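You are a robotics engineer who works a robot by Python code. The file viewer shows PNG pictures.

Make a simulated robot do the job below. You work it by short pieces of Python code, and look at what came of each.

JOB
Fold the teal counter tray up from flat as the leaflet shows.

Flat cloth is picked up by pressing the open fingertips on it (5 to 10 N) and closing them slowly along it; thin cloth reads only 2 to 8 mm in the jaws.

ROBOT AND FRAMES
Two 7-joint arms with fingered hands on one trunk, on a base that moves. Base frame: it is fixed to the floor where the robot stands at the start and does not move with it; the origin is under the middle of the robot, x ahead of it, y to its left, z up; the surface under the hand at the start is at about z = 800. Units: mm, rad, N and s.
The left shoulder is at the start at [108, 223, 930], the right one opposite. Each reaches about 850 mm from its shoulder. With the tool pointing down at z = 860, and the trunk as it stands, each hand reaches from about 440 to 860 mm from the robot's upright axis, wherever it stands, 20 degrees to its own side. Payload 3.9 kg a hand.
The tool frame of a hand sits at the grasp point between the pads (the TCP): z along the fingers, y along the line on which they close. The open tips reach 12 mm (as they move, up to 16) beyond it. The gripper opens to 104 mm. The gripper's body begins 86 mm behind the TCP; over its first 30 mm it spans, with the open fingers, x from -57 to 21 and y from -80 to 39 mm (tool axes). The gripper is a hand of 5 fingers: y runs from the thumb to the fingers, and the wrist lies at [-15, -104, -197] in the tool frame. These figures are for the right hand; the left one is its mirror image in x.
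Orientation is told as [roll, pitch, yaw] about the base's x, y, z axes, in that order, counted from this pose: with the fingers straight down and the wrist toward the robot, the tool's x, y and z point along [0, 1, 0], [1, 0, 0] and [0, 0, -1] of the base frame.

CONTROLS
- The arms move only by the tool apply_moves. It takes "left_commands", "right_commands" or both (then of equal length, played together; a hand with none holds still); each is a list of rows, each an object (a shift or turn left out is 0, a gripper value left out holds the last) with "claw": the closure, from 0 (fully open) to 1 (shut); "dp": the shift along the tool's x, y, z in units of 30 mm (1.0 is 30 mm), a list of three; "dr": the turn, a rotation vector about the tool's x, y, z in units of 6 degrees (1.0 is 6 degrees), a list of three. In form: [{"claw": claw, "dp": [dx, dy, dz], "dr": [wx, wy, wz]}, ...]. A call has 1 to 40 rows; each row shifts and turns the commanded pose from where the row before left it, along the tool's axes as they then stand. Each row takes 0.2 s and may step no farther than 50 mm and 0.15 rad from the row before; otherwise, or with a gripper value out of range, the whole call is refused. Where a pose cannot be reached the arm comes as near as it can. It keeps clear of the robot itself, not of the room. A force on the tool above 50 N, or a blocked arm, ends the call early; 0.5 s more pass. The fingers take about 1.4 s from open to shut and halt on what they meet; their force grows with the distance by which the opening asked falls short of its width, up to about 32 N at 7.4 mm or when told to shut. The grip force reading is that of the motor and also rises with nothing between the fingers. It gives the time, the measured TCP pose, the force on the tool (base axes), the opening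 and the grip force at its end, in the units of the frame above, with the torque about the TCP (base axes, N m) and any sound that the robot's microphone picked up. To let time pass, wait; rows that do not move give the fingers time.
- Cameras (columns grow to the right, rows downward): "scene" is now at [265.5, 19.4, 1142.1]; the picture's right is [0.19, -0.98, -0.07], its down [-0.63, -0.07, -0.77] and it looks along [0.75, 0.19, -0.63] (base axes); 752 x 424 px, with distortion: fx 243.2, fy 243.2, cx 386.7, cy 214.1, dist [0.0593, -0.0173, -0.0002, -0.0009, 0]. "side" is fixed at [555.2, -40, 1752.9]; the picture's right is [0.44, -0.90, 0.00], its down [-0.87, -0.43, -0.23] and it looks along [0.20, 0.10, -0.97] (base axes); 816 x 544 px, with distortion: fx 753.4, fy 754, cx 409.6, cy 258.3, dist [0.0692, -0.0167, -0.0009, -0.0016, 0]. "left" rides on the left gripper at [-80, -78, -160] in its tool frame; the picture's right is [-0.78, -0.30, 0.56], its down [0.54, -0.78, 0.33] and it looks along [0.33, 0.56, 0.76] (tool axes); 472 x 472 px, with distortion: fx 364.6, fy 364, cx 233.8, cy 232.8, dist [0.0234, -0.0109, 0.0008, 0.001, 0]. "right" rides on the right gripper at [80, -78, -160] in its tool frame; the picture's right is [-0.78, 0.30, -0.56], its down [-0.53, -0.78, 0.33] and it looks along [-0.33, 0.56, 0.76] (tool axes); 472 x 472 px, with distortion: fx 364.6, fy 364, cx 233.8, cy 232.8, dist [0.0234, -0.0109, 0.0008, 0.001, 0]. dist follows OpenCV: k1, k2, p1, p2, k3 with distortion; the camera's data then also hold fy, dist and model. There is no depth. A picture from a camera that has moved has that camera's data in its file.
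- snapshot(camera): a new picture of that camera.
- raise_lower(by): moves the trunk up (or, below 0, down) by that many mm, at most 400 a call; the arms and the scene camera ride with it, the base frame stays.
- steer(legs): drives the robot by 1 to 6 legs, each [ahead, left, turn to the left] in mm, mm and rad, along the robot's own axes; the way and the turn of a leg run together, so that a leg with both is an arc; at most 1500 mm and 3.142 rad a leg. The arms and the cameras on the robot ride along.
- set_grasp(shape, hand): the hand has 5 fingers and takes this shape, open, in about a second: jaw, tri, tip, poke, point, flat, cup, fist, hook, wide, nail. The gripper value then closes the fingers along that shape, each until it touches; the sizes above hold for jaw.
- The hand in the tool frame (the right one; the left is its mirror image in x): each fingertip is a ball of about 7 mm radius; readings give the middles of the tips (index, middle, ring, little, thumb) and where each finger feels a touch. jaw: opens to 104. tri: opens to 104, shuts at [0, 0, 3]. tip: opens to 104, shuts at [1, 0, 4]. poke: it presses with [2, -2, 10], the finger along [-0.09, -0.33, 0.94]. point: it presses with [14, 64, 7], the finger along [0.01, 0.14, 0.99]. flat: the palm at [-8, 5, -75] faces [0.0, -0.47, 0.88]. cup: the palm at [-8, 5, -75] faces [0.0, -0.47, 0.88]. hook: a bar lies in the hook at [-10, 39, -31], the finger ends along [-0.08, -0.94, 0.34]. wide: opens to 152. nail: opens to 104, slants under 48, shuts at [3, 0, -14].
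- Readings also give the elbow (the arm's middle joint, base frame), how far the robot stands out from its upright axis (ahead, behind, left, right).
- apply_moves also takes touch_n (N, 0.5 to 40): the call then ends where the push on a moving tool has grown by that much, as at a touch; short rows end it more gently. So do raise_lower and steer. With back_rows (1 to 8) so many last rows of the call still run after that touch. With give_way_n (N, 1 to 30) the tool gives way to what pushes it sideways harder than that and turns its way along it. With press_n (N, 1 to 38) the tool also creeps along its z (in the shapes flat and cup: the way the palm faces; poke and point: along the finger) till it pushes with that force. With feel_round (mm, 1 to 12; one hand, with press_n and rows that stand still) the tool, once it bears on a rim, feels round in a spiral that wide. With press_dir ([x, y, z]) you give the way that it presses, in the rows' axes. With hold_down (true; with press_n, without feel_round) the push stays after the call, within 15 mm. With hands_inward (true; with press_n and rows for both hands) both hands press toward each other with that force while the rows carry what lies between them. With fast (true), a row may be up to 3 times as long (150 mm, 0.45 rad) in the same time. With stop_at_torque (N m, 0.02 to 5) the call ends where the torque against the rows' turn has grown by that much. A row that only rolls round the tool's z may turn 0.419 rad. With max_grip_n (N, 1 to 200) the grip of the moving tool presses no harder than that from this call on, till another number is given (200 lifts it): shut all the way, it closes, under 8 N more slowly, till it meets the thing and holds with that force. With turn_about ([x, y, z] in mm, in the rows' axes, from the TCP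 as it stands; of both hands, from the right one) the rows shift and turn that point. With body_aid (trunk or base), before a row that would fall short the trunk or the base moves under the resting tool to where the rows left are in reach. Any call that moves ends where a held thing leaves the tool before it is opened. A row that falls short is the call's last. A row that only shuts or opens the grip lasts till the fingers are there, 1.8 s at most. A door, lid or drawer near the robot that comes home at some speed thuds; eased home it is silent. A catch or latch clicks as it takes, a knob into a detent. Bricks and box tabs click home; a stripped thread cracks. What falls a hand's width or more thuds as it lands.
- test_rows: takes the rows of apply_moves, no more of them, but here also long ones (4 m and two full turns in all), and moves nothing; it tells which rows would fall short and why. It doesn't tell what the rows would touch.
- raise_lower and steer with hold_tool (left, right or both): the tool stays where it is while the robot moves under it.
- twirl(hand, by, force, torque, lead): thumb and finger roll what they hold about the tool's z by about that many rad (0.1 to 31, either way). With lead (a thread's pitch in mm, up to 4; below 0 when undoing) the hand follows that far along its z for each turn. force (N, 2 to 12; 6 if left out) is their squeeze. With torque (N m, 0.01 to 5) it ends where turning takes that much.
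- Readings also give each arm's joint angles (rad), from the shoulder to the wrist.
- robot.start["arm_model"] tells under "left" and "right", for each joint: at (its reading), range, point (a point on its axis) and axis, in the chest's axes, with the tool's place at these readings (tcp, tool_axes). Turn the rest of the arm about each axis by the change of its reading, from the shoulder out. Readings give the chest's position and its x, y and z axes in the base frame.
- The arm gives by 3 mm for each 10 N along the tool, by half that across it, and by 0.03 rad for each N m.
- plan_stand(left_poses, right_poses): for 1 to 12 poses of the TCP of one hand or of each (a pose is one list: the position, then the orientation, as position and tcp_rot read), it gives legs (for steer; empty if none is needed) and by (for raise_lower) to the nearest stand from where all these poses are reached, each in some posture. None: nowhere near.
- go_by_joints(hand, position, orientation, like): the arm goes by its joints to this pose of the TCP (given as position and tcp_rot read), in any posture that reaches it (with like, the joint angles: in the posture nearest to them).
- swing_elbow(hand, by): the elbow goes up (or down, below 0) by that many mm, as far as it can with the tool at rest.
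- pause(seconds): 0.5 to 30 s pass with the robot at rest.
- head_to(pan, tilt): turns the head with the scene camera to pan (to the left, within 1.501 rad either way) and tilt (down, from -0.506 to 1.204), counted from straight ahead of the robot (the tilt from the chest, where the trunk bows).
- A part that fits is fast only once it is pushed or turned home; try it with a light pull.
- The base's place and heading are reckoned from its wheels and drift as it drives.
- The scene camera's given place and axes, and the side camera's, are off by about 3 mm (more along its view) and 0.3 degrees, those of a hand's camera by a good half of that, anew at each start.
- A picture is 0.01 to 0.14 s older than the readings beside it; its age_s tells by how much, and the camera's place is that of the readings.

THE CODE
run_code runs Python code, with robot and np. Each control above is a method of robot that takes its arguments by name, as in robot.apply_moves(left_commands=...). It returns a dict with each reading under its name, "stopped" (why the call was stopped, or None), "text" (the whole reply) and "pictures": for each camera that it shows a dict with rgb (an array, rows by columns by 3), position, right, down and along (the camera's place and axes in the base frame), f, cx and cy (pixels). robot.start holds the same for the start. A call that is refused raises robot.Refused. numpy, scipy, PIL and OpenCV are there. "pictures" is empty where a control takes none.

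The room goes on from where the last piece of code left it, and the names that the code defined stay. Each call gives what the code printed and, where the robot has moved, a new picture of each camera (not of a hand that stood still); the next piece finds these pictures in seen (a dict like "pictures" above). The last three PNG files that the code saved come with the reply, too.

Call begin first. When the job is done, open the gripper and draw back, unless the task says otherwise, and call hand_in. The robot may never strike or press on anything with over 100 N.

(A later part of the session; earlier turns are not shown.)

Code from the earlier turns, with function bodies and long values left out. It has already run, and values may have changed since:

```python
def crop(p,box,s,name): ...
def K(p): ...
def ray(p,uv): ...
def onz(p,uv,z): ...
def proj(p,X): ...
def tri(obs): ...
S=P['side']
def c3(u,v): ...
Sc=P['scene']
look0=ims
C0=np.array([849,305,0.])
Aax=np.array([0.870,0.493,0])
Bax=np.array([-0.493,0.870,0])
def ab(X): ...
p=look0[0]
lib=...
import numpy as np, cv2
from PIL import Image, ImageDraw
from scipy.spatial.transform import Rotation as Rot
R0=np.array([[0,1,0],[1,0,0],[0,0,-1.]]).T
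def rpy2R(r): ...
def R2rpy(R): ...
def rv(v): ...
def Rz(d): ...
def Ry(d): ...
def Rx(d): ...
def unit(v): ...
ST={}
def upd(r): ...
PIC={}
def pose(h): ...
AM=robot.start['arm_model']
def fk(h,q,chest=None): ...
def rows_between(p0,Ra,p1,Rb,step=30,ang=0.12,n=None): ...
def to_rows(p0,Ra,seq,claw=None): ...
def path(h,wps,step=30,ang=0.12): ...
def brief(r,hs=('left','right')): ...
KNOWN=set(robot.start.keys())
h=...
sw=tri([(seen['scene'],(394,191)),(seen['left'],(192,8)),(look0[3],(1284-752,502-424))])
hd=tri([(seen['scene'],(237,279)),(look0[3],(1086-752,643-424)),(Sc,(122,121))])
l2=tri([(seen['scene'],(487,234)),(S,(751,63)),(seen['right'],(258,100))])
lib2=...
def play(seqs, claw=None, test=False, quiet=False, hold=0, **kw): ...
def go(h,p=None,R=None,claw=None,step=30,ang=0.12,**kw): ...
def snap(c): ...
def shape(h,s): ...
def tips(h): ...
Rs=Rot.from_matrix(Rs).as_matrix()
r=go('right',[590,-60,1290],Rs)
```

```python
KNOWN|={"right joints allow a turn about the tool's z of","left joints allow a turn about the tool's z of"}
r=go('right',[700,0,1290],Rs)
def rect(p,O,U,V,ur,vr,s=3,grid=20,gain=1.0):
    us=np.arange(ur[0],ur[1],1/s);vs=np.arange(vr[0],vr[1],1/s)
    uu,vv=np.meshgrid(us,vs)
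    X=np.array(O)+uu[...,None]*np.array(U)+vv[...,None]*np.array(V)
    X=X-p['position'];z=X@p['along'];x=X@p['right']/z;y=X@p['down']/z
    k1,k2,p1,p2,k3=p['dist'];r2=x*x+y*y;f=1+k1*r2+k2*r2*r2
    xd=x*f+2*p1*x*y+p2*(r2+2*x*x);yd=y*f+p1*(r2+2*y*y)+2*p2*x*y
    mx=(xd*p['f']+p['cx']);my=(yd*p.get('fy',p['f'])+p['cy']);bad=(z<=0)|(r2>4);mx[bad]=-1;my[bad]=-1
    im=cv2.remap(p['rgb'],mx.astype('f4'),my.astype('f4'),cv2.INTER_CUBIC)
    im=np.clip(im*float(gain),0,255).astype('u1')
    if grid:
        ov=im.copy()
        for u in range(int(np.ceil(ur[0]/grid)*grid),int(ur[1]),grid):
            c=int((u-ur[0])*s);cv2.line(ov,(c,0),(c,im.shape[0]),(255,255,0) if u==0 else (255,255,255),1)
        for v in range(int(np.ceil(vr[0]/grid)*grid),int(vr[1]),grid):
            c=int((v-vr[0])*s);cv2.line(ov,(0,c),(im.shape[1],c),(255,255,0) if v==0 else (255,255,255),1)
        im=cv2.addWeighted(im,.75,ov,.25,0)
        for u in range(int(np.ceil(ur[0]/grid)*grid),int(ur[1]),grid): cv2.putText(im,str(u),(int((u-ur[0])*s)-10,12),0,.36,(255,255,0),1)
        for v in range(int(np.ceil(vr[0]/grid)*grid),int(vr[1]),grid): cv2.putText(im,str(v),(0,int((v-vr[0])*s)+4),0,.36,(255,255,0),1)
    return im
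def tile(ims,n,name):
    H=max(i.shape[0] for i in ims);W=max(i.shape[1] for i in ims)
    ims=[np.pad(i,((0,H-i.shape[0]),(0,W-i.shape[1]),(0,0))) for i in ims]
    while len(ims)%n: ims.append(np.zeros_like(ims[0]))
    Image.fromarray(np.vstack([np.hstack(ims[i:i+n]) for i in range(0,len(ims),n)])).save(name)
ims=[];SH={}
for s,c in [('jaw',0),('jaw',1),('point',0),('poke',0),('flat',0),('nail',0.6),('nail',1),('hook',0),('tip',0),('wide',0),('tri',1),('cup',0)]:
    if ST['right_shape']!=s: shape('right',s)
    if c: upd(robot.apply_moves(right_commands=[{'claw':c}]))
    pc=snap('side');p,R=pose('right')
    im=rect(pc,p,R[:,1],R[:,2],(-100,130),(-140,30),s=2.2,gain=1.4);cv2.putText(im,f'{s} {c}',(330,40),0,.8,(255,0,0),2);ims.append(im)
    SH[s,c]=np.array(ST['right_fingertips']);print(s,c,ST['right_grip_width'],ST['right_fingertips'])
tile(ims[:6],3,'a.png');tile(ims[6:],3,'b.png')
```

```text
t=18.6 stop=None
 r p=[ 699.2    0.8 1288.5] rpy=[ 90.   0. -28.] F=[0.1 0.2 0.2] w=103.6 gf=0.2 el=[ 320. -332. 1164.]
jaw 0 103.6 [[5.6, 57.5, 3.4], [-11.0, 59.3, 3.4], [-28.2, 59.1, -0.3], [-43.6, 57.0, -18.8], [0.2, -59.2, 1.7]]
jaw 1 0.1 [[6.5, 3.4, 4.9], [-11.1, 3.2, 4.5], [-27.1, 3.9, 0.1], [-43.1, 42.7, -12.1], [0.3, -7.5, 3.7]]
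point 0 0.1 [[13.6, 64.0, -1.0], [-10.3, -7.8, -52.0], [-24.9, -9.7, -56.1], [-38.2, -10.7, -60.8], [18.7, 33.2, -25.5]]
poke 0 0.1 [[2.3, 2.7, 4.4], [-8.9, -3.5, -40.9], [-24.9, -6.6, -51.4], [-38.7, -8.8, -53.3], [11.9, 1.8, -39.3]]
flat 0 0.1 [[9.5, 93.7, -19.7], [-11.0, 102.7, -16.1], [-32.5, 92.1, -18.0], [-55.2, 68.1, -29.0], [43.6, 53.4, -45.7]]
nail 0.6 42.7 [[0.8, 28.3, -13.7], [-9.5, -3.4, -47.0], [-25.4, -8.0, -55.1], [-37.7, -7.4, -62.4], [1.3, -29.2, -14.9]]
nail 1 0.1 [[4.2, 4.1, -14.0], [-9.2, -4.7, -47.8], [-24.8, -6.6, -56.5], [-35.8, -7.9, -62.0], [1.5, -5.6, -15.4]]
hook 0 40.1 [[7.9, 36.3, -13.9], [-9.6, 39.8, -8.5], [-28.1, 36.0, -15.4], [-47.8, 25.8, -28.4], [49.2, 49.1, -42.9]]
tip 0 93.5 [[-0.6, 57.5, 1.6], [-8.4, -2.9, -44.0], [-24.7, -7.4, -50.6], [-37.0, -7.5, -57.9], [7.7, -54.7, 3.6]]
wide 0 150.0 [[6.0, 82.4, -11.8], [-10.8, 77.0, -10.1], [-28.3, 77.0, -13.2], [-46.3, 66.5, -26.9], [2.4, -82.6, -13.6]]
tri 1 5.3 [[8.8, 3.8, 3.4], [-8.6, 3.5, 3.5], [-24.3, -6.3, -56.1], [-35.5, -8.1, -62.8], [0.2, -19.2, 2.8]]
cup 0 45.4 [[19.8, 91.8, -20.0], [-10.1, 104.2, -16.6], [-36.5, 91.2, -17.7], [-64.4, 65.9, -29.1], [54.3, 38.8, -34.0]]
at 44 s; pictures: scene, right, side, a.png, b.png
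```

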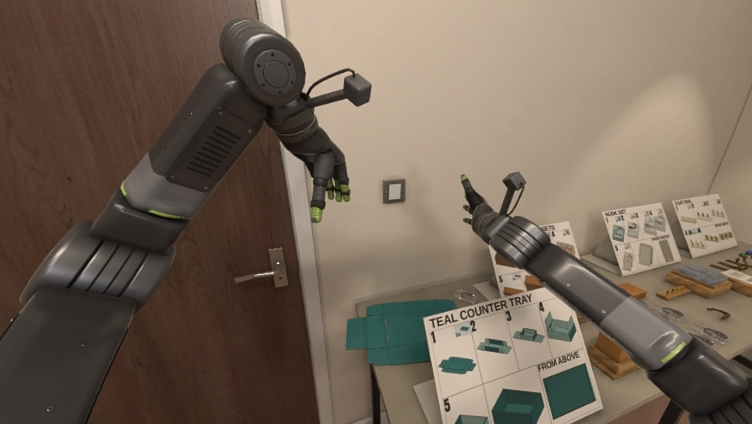

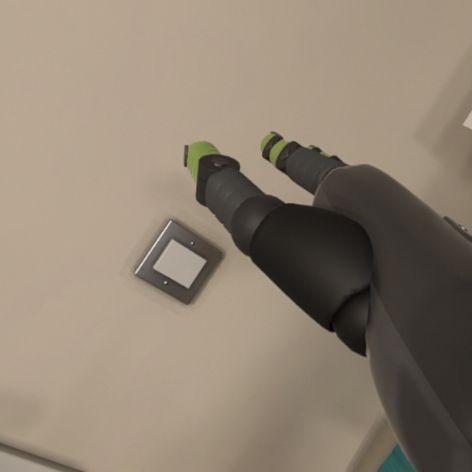

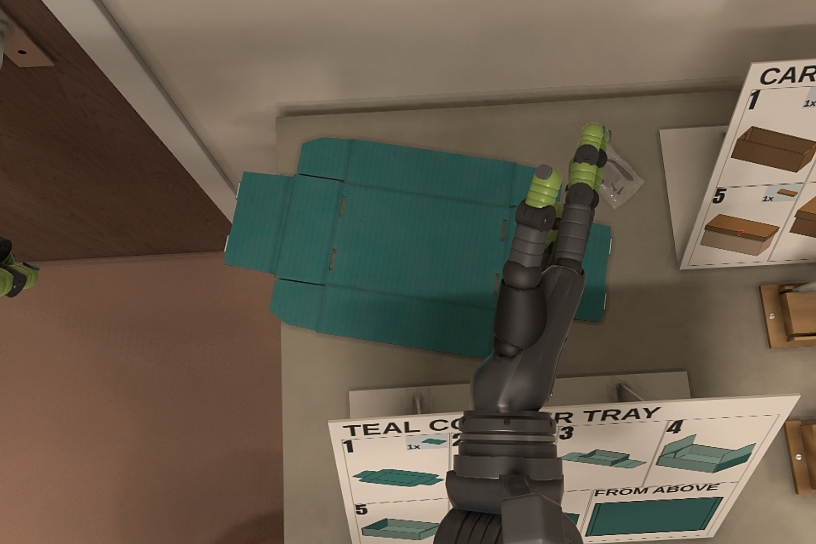

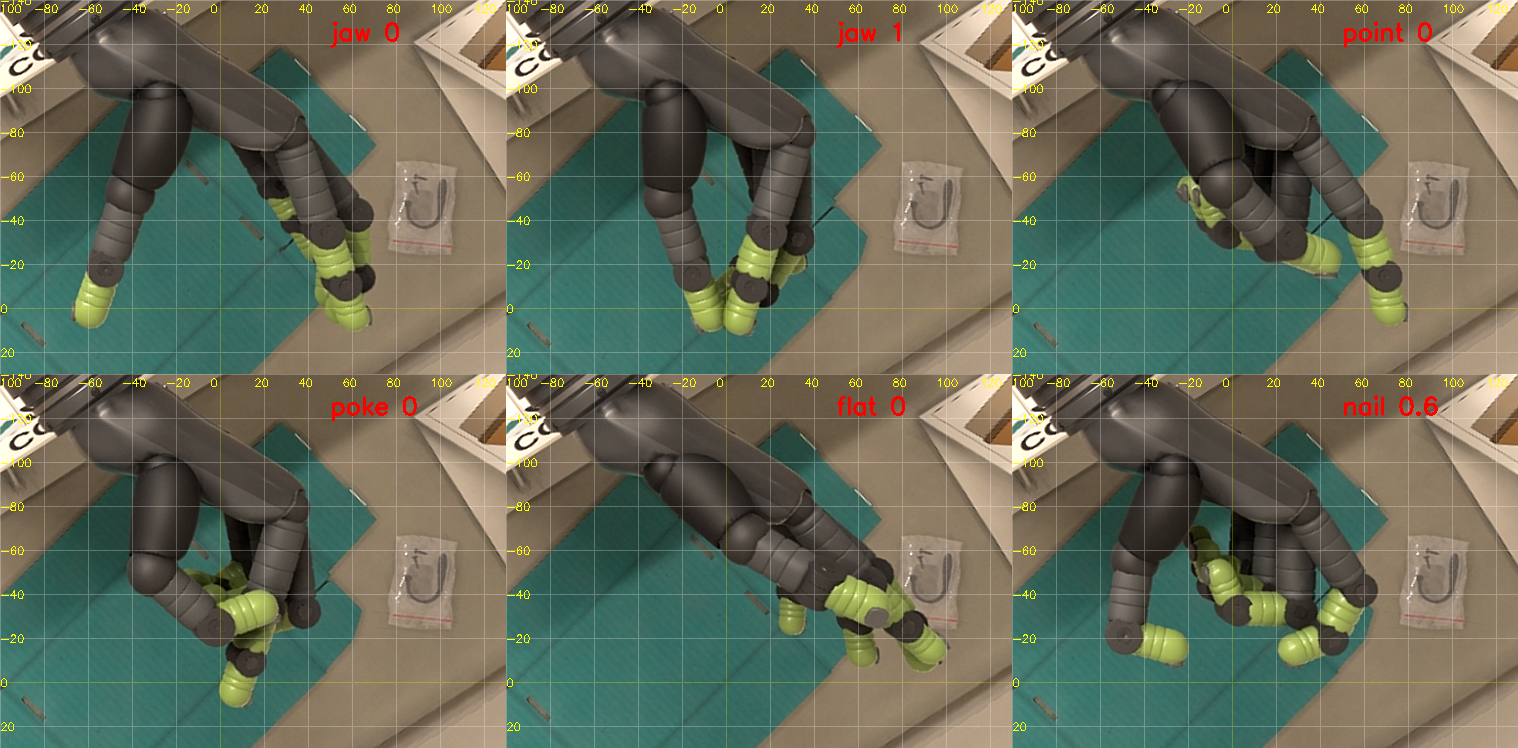

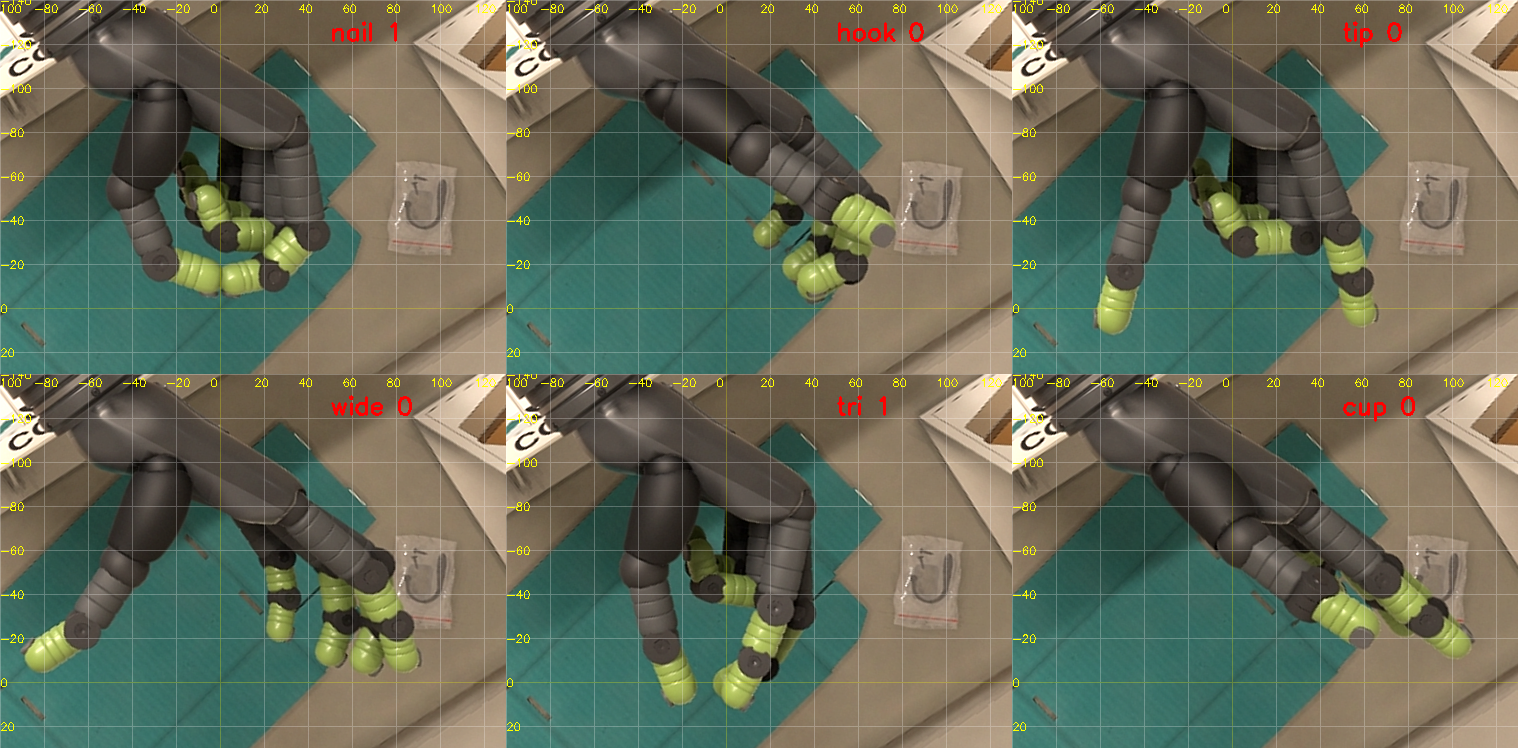

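```python
shape('right','jaw')
r=go('right',[520,-170,1260],rpy2R([0,-0.5,0]))
r=go('left',[520,170,1260],rpy2R([0,-0.5,0]))
r=upd(robot.steer(legs=[[0,0,-0.87]]));print(r['stopped'],r['robot x, y, heading'])
r=upd(robot.steer(legs=[[-400,220,0]]));print(r['stopped'],r['robot x, y, heading'],r['stands out'])
print(ab(list(r['robot x, y, heading'][:2])+[0]));brief(r)
```

```text
t=49.3 stop=None
 r p=[ 520.3 -170.7 1262. ] rpy=[  0.2 -28.5  -0.2] F=[-0.7 -0.1 -0.1] w=101.7 gf=0.1 el=[ 221. -459. 1309.]
t=51.5 stop=None
 l p=[ 516.6  170.8 1260.1] rpy=[  0.1 -28.6   0. ] F=[-0.1  0.5 -1. ] w=103.9 gf=0.0 el=[ 255.  444. 1246.]
None [-2.4, 1.5, -0.86]
None [-89.6, 437.1, -0.863] [583.0, 352.0, 518.0, 523.0]
[-751.5  577.7    0. ]
t=57.3 stop=None
 l p=[ 376.9  153.9 1261.5] rpy=[  0.2 -28.6 -49.5] F=[-0.4 -0.2  0. ] w=103.9 gf=0.0 el=[ 413.  530. 1247.]
 r p=[ 118.6  -69.4 1262.1] rpy=[  0.1 -28.6 -49.6] F=[ 1.1  0.4 -0.1] w=101.7 gf=0.0 el=[-296.  -30. 1312.]
at 57 s; pictures: scene, right, left, side
```

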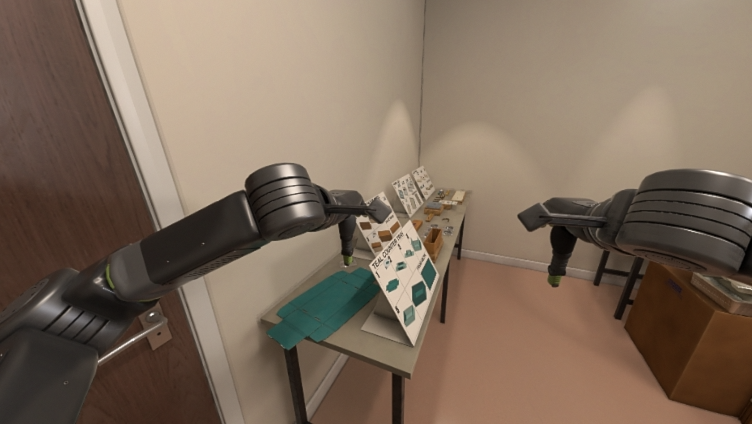

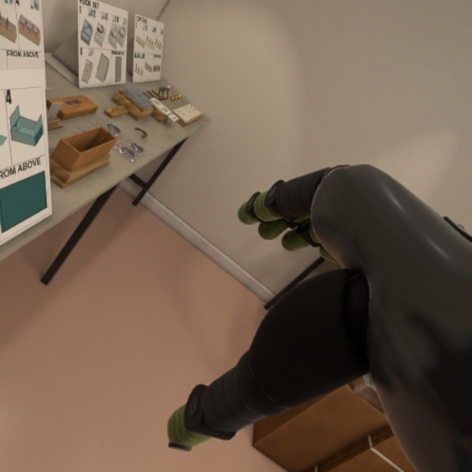

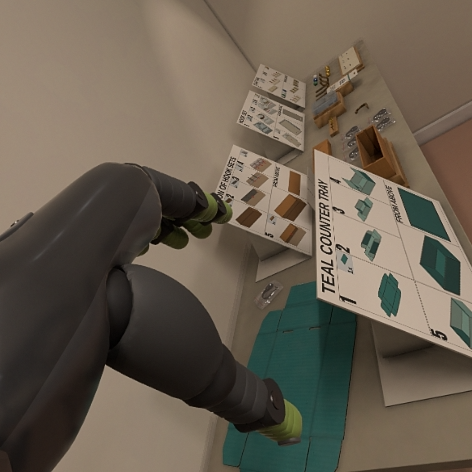

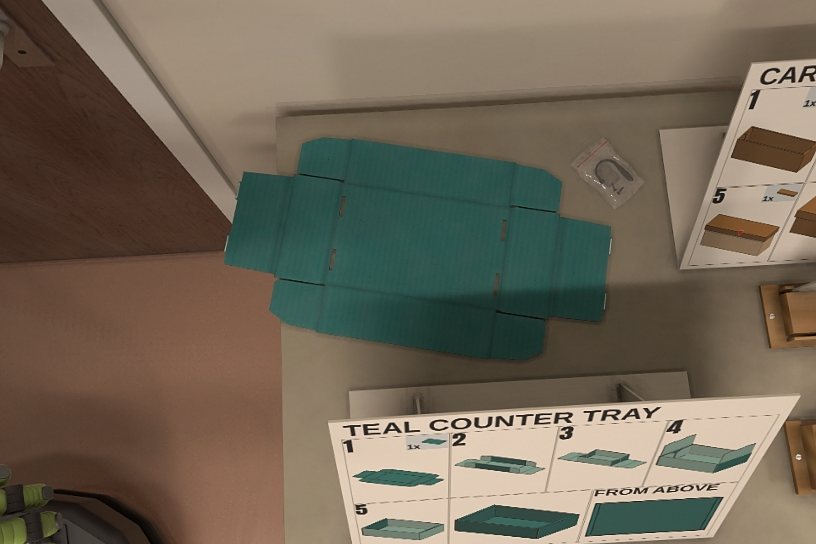

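```python
lib3=r'''
WO=np.array([849,305,0.]);WR=Rz(-60.46)   # work frame: X along table, Y to wall
def w2b(p): return WO+WR@np.array(p,float)
def b2w(p): return (np.array(p,float)-WO)@WR
def Rw(yaw=0,pitch=0,roll=0): # tool orientation in W; pitch>0 swings the fingers forward/up
    return WR@Rz(yaw)@Ry(-pitch)@Rx(roll)@R0
def spheres(h,q=None):
    t,T,pts,axs=fk(h,ST[h+'_joint angles'] if q is None else q);S=[]
    for a,b,r,n in [(pts[1],pts[3],65,'upper'),(pts[3],pts[5],55,'fore'),(pts[5],t+T@[(15 if h=='left' else -15),-45,-115],48,'wrist')]:
        for s in np.linspace(0,1,9): S.append((a+(b-a)*s,r,n))
    S.append((pts[3],78,'elbow'))
    S.append((t+T@[(-80 if h=='left' else 80),-83,-168],30,'cam'))
    S.append((t+T@[(15 if h=='left' else -15),10,-70],48,'palm'))
    return S
def segd(p,a,b):
    a=np.array(a,float);b=np.array(b,float);s=np.clip((p-a)@(b-a)/((b-a)@(b-a)),0,1);return np.linalg.norm(p-a-s*(b-a))
def envd(p):
    d={'wall':10-p[1],'handle':segd(p,[-255,-42,1017],[-360,-42,1017])-12}
    for n,(x0,x1,yt,yb) in {'leaf':(84,505,-410,-561),'leaf2':(514,940,-90,-241)}.items():
        d[n]=segd(p,[np.clip(p[0],x0,x1),yt,1063],[np.clip(p[0],x0,x1),yb,800])
    d['table']=np.linalg.norm(p-[max(p[0],0),np.clip(p[1],-583,0),min(p[2],800)])
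    return d
def clear(h,q=None,show=True):
    best={}
    for c,r,n in spheres(h,q):
        for k,v in envd(b2w(c)).items():
            if k not in best or v-r<best[k][0]: best[k]=(round(v-r),n)
    if show: print(' ',h,{k:v for k,v in best.items() if v[0]<120})
    return best
def brief(r,hs=('left','right')):
    s='t=%.1f stop=%s'%(r['t'],r['stopped'])
    for h in hs:
        R=WR.T@rpy2R(r[h+'_tcp_rot'])@R0.T;e=Rot.from_matrix(R).as_euler('xyz',degrees=True)
        s+='\n %s W=%s ypr=%s F=%s w=%.1f gf=%.1f el=%s idx=%s'%(h[0],b2w(r[h+'_position']),np.array([e[2],-e[1],e[0]]),np.array(r[h+'_ft_force'])@WR,r[h+'_grip_width'],r[h+'_finger_force'],np.round(b2w(r[h+'_elbow'])),b2w(tips(h)[0]))
        s+=' clr=%s'%{k:v for k,v in clear(h,show=False).items() if v[0]<70 and k!='table'}
    for k in r:
        if k not in KNOWN: s+='\n  %s: %s'%(k,r[k])
    print(s)
'''
open('/workdir/lib3.py','w').write(lib3); exec(lib3)
r=play({'left':path('left',[(w2b([-120,-470,950]),Rw(10))]),'right':path('right',[(w2b([-60,-800,950]),Rw(20))])})
print(ST['left_joint angles'],ST['right_joint angles'])
r=upd(robot.swing_elbow(hand='left',by=-150));brief(r);print(ST['left_joint angles'])
r=go('left',w2b([-100,-430,850]),Rw(10));print(ST['left_joint angles'])
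r=go('left',w2b([-140,-520,900]),Rw(-10));print(ST['left_joint angles'],b2w(fk('left',ST['left_joint angles'])[2][1]))
```

```text
t=60.6 stop=None
 l W=[-119.7 -470.4  951.2] ypr=[10.2  0.2  0. ] F=[-0.2  0.5 -0.9] w=103.9 gf=0.0 el=[-439. -255. 1134.] idx=[ -61.2 -466.5  948.5] clr={}
 r W=[ -57.9 -799.1  948.9] ypr=[20.1  0.1  0.1] F=[0.1 0.3 0. ] w=101.7 gf=0.1 el=[ -238. -1132.  1207.] idx=[  -4.3 -772.9  946. ] clr={}
[1.229, 0.86, -1.314, 1.953, 0.777, -1.316, 1.096] [1.583, 0.789, -1.766, 1.939, -2.26, 1.086, -1.93]
t=62.4 stop=None
 l W=[-119.9 -471.1  952.2] ypr=[10.2  0.2  0. ] F=[-0.1 -0.5 -0.4] w=103.9 gf=0.1 el=[-448. -341.  993.] idx=[ -61.3 -467.2  949.5] clr={}
 r W=[ -59.  -800.2  948.3] ypr=[20.1  0.1  0.1] F=[ 0.2 -0.5 -0.1] w=101.7 gf=0.1 el=[ -238. -1136.  1206.] idx=[  -5.4 -774.1  945.4] clr={}
[0.675, 0.531, -0.536, 1.953, 0.464, -1.653, 0.632]
t=63.6 stop=None
 l W=[-100.7 -428.1  846.8] ypr=[10.1 -0.1 -0.1] F=[ 0.2 -0.4  0.7] w=103.9 gf=0.1 el=[-488. -336.  972.] idx=[ -42.2 -424.2  843.8] clr={}
[0.531, 0.559, -0.543, 1.719, 0.415, -1.307, 0.543]
t=65.0 stop=None
 l W=[-139.1 -521.5  900.8] ypr=[-10.1  -0.3   0.1] F=[-0.2  0.4  0. ] w=103.9 gf=0.0 el=[-473. -342.  977.] idx=[ -82.9 -538.1  897.5] clr={}
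[0.581, 0.55, -0.613, 1.958, 0.578, -1.442, 0.4] [-605.9 -530.4 1210. ]
at 65 s; pictures: scene, right, left, side
```

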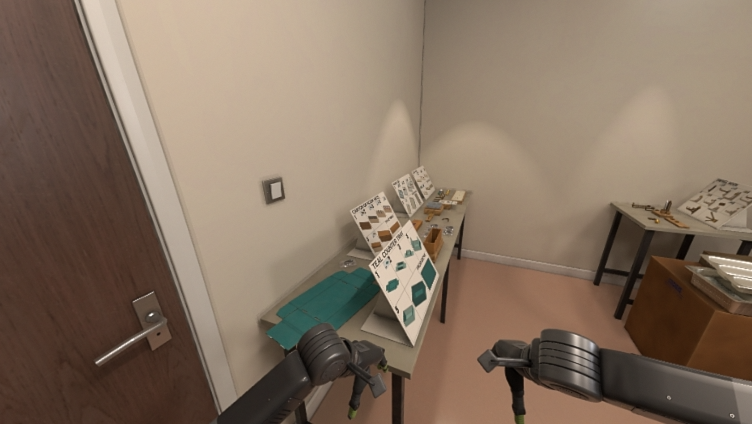

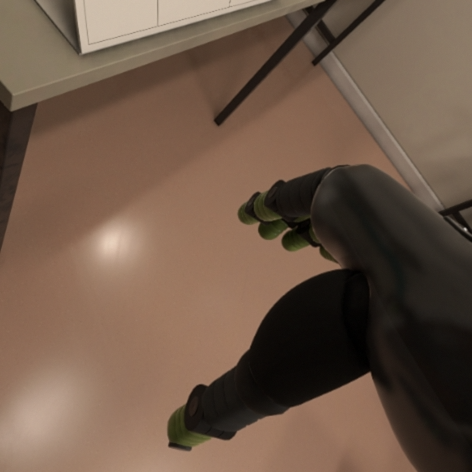

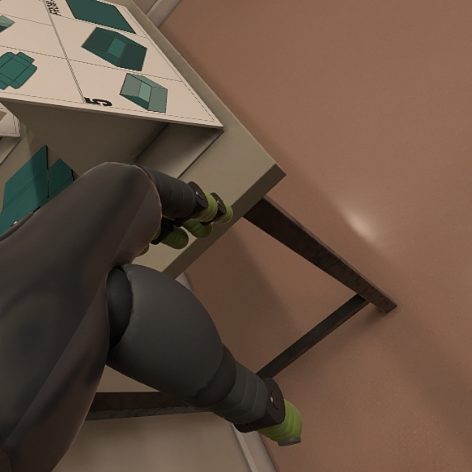

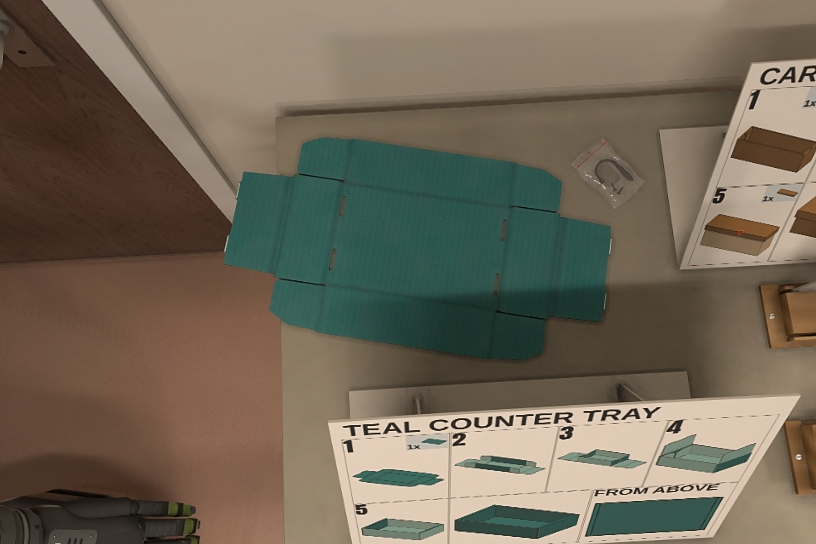

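```python
r=play({'left':path('left',[(w2b([-170,-500,950]),Rw(10))]),'right':path('right',[(w2b([-170,-780,950]),Rw(20))])})
r=upd(robot.swing_elbow(hand='left',by=-60))
r=upd(robot.swing_elbow(hand='right',by=-200));brief(r);print(ST['left_joint angles'],ST['right_joint angles'],r['stands out'])
def basew():
    x,y,h=ST['robot x, y, heading'];return b2w([x,y,0])[:2],np.degrees(h)+60.46
def drive(X,Y,hd,**kw):
    (p,h)=basew();d=Rz(-h)@[X-p[0],Y-p[1],0]
    legs=[[float(d[0]),float(d[1]),0.]]
    if abs(hd-h)>0.7: legs.append([0,0,float(np.radians(hd-h))])
    r=upd(robot.steer(legs=legs,**kw));print(r['stopped'],basew());return r
r=drive(-560,-560,14);brief(r)
r=upd(robot.head_to(pan=0.1,tilt=0.85))
```

```text
t=66.3 stop=None
 l W=[-168.9 -497.4  950.6] ypr=[10.   0.3 -0.4] F=[-0.6  0.5 -0.1] w=103.9 gf=0.0 el=[-470. -340.  980.] idx=[-110.3 -493.5  948. ] clr={}
 r W=[-171.5 -779.6  952.6] ypr=[19.8  0.1  0. ] F=[-0.6  0.9 -0.1] w=101.7 gf=0.0 el=[ -232. -1127.  1199.] idx=[-117.8 -753.6  949.7] clr={}
t=69.3 stop=None
 l W=[-169.  -497.9  950.7] ypr=[ 9.8  0.2 -0.1] F=[0.2 0.7 0.6] w=103.9 gf=0.1 el=[-468. -441.  926.] idx=[-110.4 -494.4  948. ] clr={}
 r W=[-171.5 -779.2  952.8] ypr=[20.  -0.2  0.2] F=[-0.4  0.6 -0.5] w=101.7 gf=0.0 el=[ -301. -1093.  1000.] idx=[-117.9 -753.1  949.6] clr={}
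[0.433, 0.195, -0.253, 2.149, 0.147, -1.864, 0.321] [0.712, 0.559, -0.829, 2.29, -2.658, 1.785, -2.222] [525.0, 352.0, 344.0, 461.0]
None (array([-560.1, -564.5]), np.float64(13.706643917324826))
t=71.4 stop=None
 l W=[-163.8 -290.2  950.8] ypr=[12.7  0.2 -0.2] F=[0.1 1.  0.9] w=103.9 gf=0.0 el=[-470. -252.  925.] idx=[-105.5 -283.6  948.1] clr={}
 r W=[-150.2 -572.5  953.7] ypr=[22.8 -0.2  0.1] F=[-0.2 -0.3  0.1] w=101.7 gf=0.1 el=[-266. -891. 1002.] idx=[ -97.9 -543.8  950.5] clr={}
at 73 s; pictures: scene, right, left, side
```

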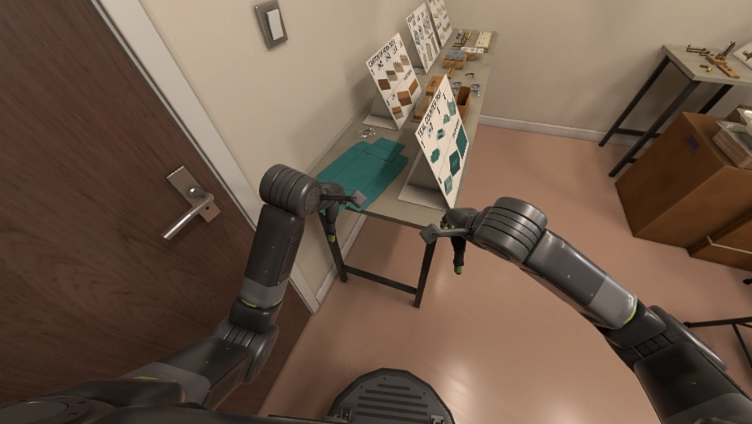

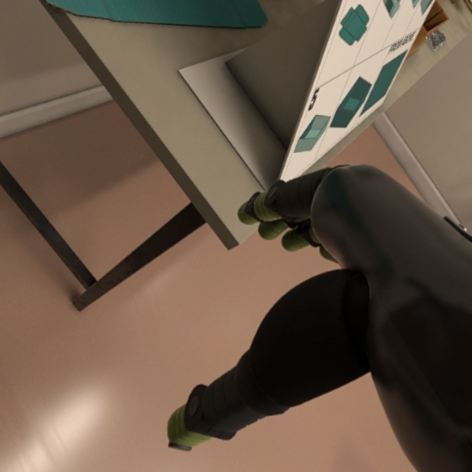

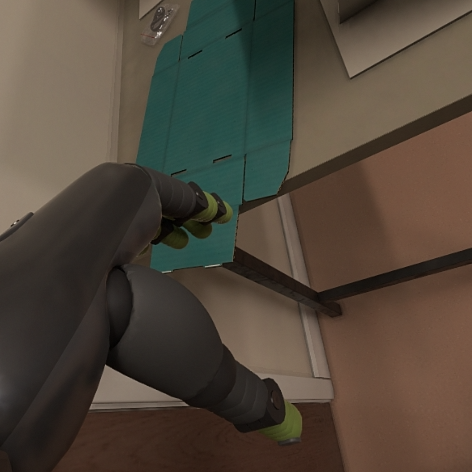

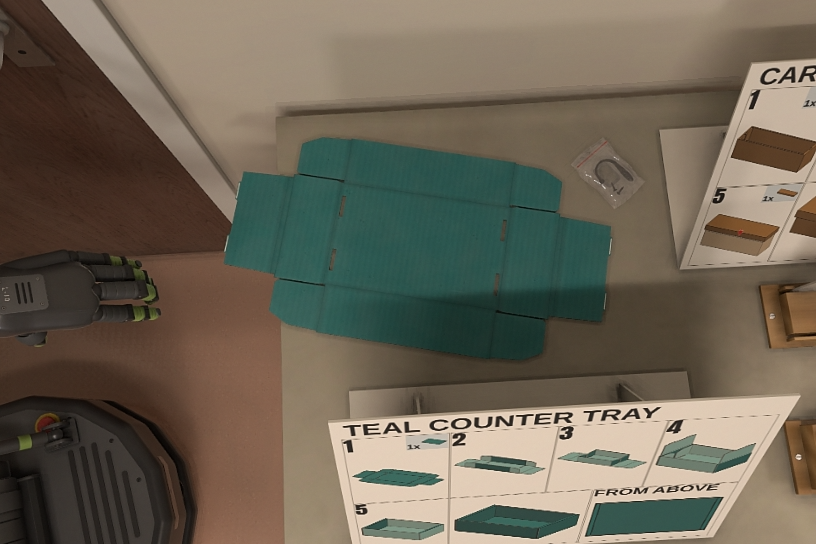

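```python
r=play({'left':path('left',[(w2b([-190,-260,950]),Rw(10))]),'right':path('right',[(w2b([-190,-520,950]),Rw(20))])})
r=drive(-420,-440,14);brief(r)
def topw(p,z=803,xr=(-160,480),yr=(-420,30),s=2,grid=20,gain=1.3):
    # view from above in W: X right, Y up
    return rect(p,w2b([0,0,z]),WR[:,0],-WR[:,1],xr,(-yr[1],-yr[0]),s=s,grid=grid,gain=gain)
for c in ('side','scene','left','right'): snap(c)
tile([topw(PIC[c],s=1.4,grid=40) for c in ('side','scene','left','right')],2,'a.png')
```

```text
t=73.8 stop=None
 l W=[-191.7 -257.5  947.6] ypr=[10.   0.1 -0.1] F=[-0.6 -0.2  0.6] w=103.9 gf=0.0 el=[-497. -231.  916.] idx=[-133.1 -253.6  944.8] clr={}
 r W=[-190.2 -519.3  952. ] ypr=[20.   0.2 -0.2] F=[-0.3  0.1 -0.5] w=101.7 gf=0.1 el=[-229. -838. 1017.] idx=[-136.6 -493.2  949.2] clr={}
None (array([-418.3, -439.6]), np.float64(13.935827035377152))
t=75.9 stop=None
 l W=[ -51.2 -132.9  947.3] ypr=[10.2 -0.  -0.1] F=[-0.1  0.4 -0.3] w=103.9 gf=0.2 el=[-356. -106.  921.] idx=[   7.3 -128.9  944.4] clr={'wall': (38, 'elbow'), 'handle': (10, 'fore')}
 r W=[ -50.5 -394.   951.9] ypr=[20.2  0.1 -0. ] F=[ 0.8 -0.1  0.4] w=101.7 gf=0.2 el=[ -90. -714. 1020.] idx=[   3.  -367.7  949. ] clr={}
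at 76 s; pictures: scene, right, left, side, a.png
```

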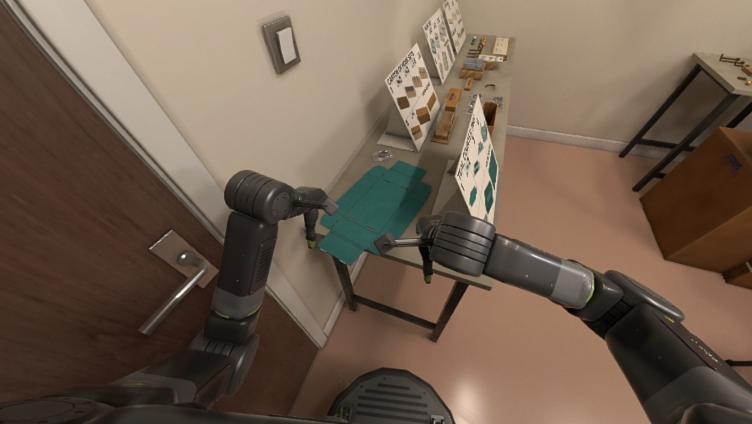

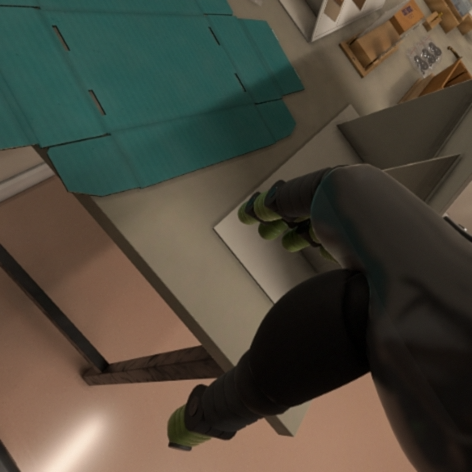

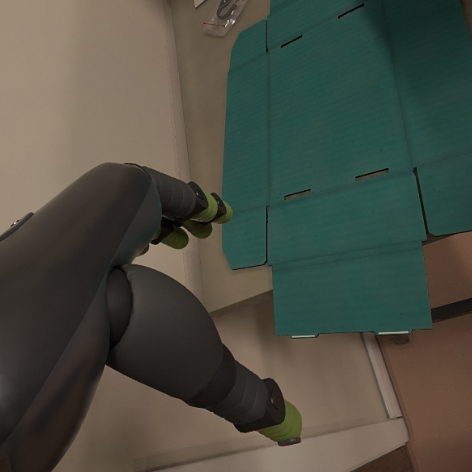

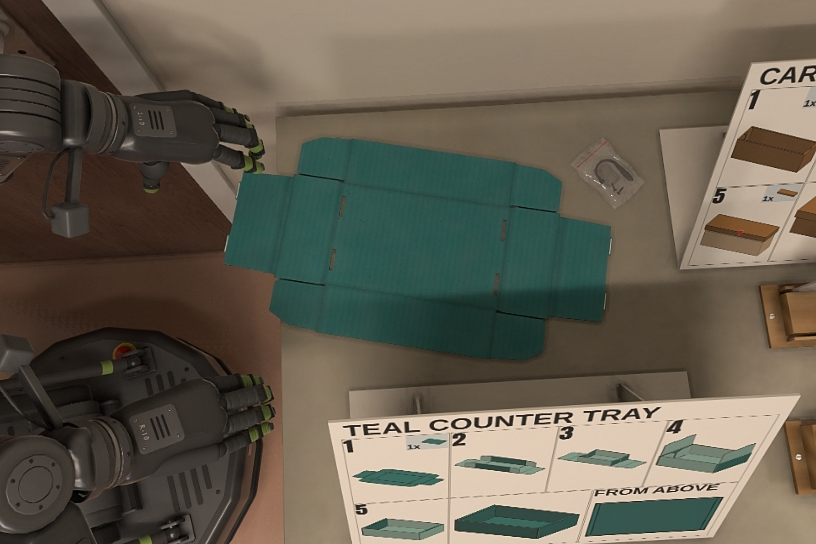

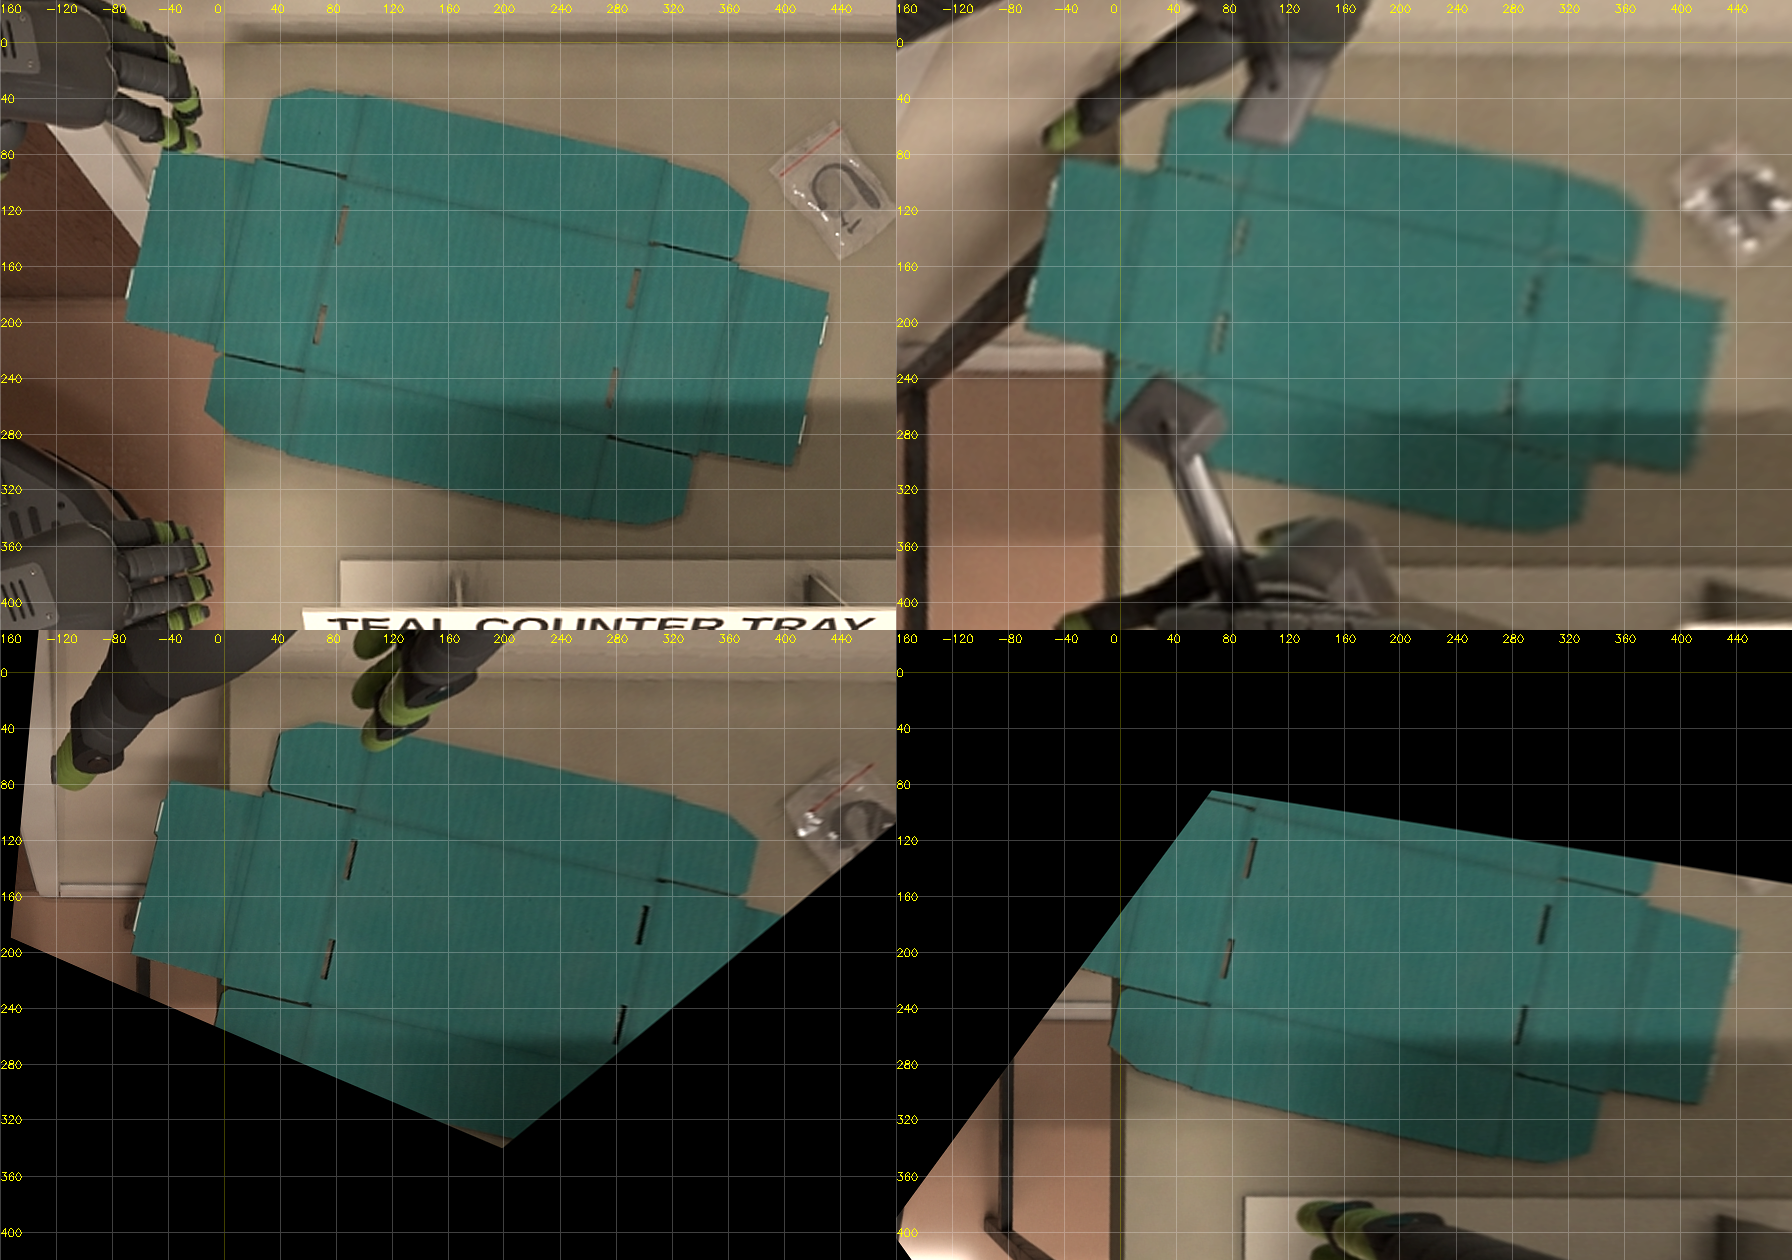

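```python
r=go('left',w2b([-50,-150,940]),Rw(12))
r=upd(robot.swing_elbow(hand='left',by=-25));brief(r,['left'])
r=drive(-420,-475,14);brief(r)
for c in ('side','scene','left','right'): snap(c)
def topt(p,c,ang,z=803,xr=(-270,270),yr=(-150,150),s=3,grid=20,gain=1.4):
    T=WR@Rz(ang)
    return rect(p,w2b([c[0],c[1],z]),T[:,0],-T[:,1],xr,(-yr[1],-yr[0]),s=s,grid=grid,gain=gain)
tile([topt(PIC['side'],(181,-189),-12.2),topt(PIC['left'],(187,-192),-12.2)],1,'a.png')
```

```text
t=76.7 stop=None
 l W=[ -50.6 -151.7  941. ] ypr=[12.  -0.1 -0.2] F=[ 0.3  0.2 -0.2] w=103.9 gf=0.1 el=[-356. -119.  916.] idx=[   7.8 -145.8  938.1] clr={'wall': (50, 'elbow'), 'handle': (26, 'fore')}
t=77.7 stop=None
 l W=[ -50.7 -151.8  940.8] ypr=[12.  -0.1 -0.2] F=[0.6 0.6 0.5] w=103.9 gf=0.0 el=[-345. -179.  902.] idx=[   7.6 -145.9  937.9] clr={'handle': (59, 'fore')}
None (array([-422.2, -475.1]), np.float64(14.165010153429478))
t=79.1 stop=None
 l W=[ -51.  -188.   941.7] ypr=[12.  -0.1 -0.2] F=[-0.1 -1.3  0.3] w=103.9 gf=0.0 el=[-348. -215.  904.] idx=[   7.3 -182.1  938.8] clr={}
 r W=[ -52.  -429.8  951.6] ypr=[20.2  0.2  0.1] F=[ 0.4  0.6 -0.7] w=101.7 gf=0.1 el=[ -92. -746. 1018.] idx=[   1.5 -403.5  948.8] clr={}
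at 79 s; pictures: scene, right, left, side, a.png
```

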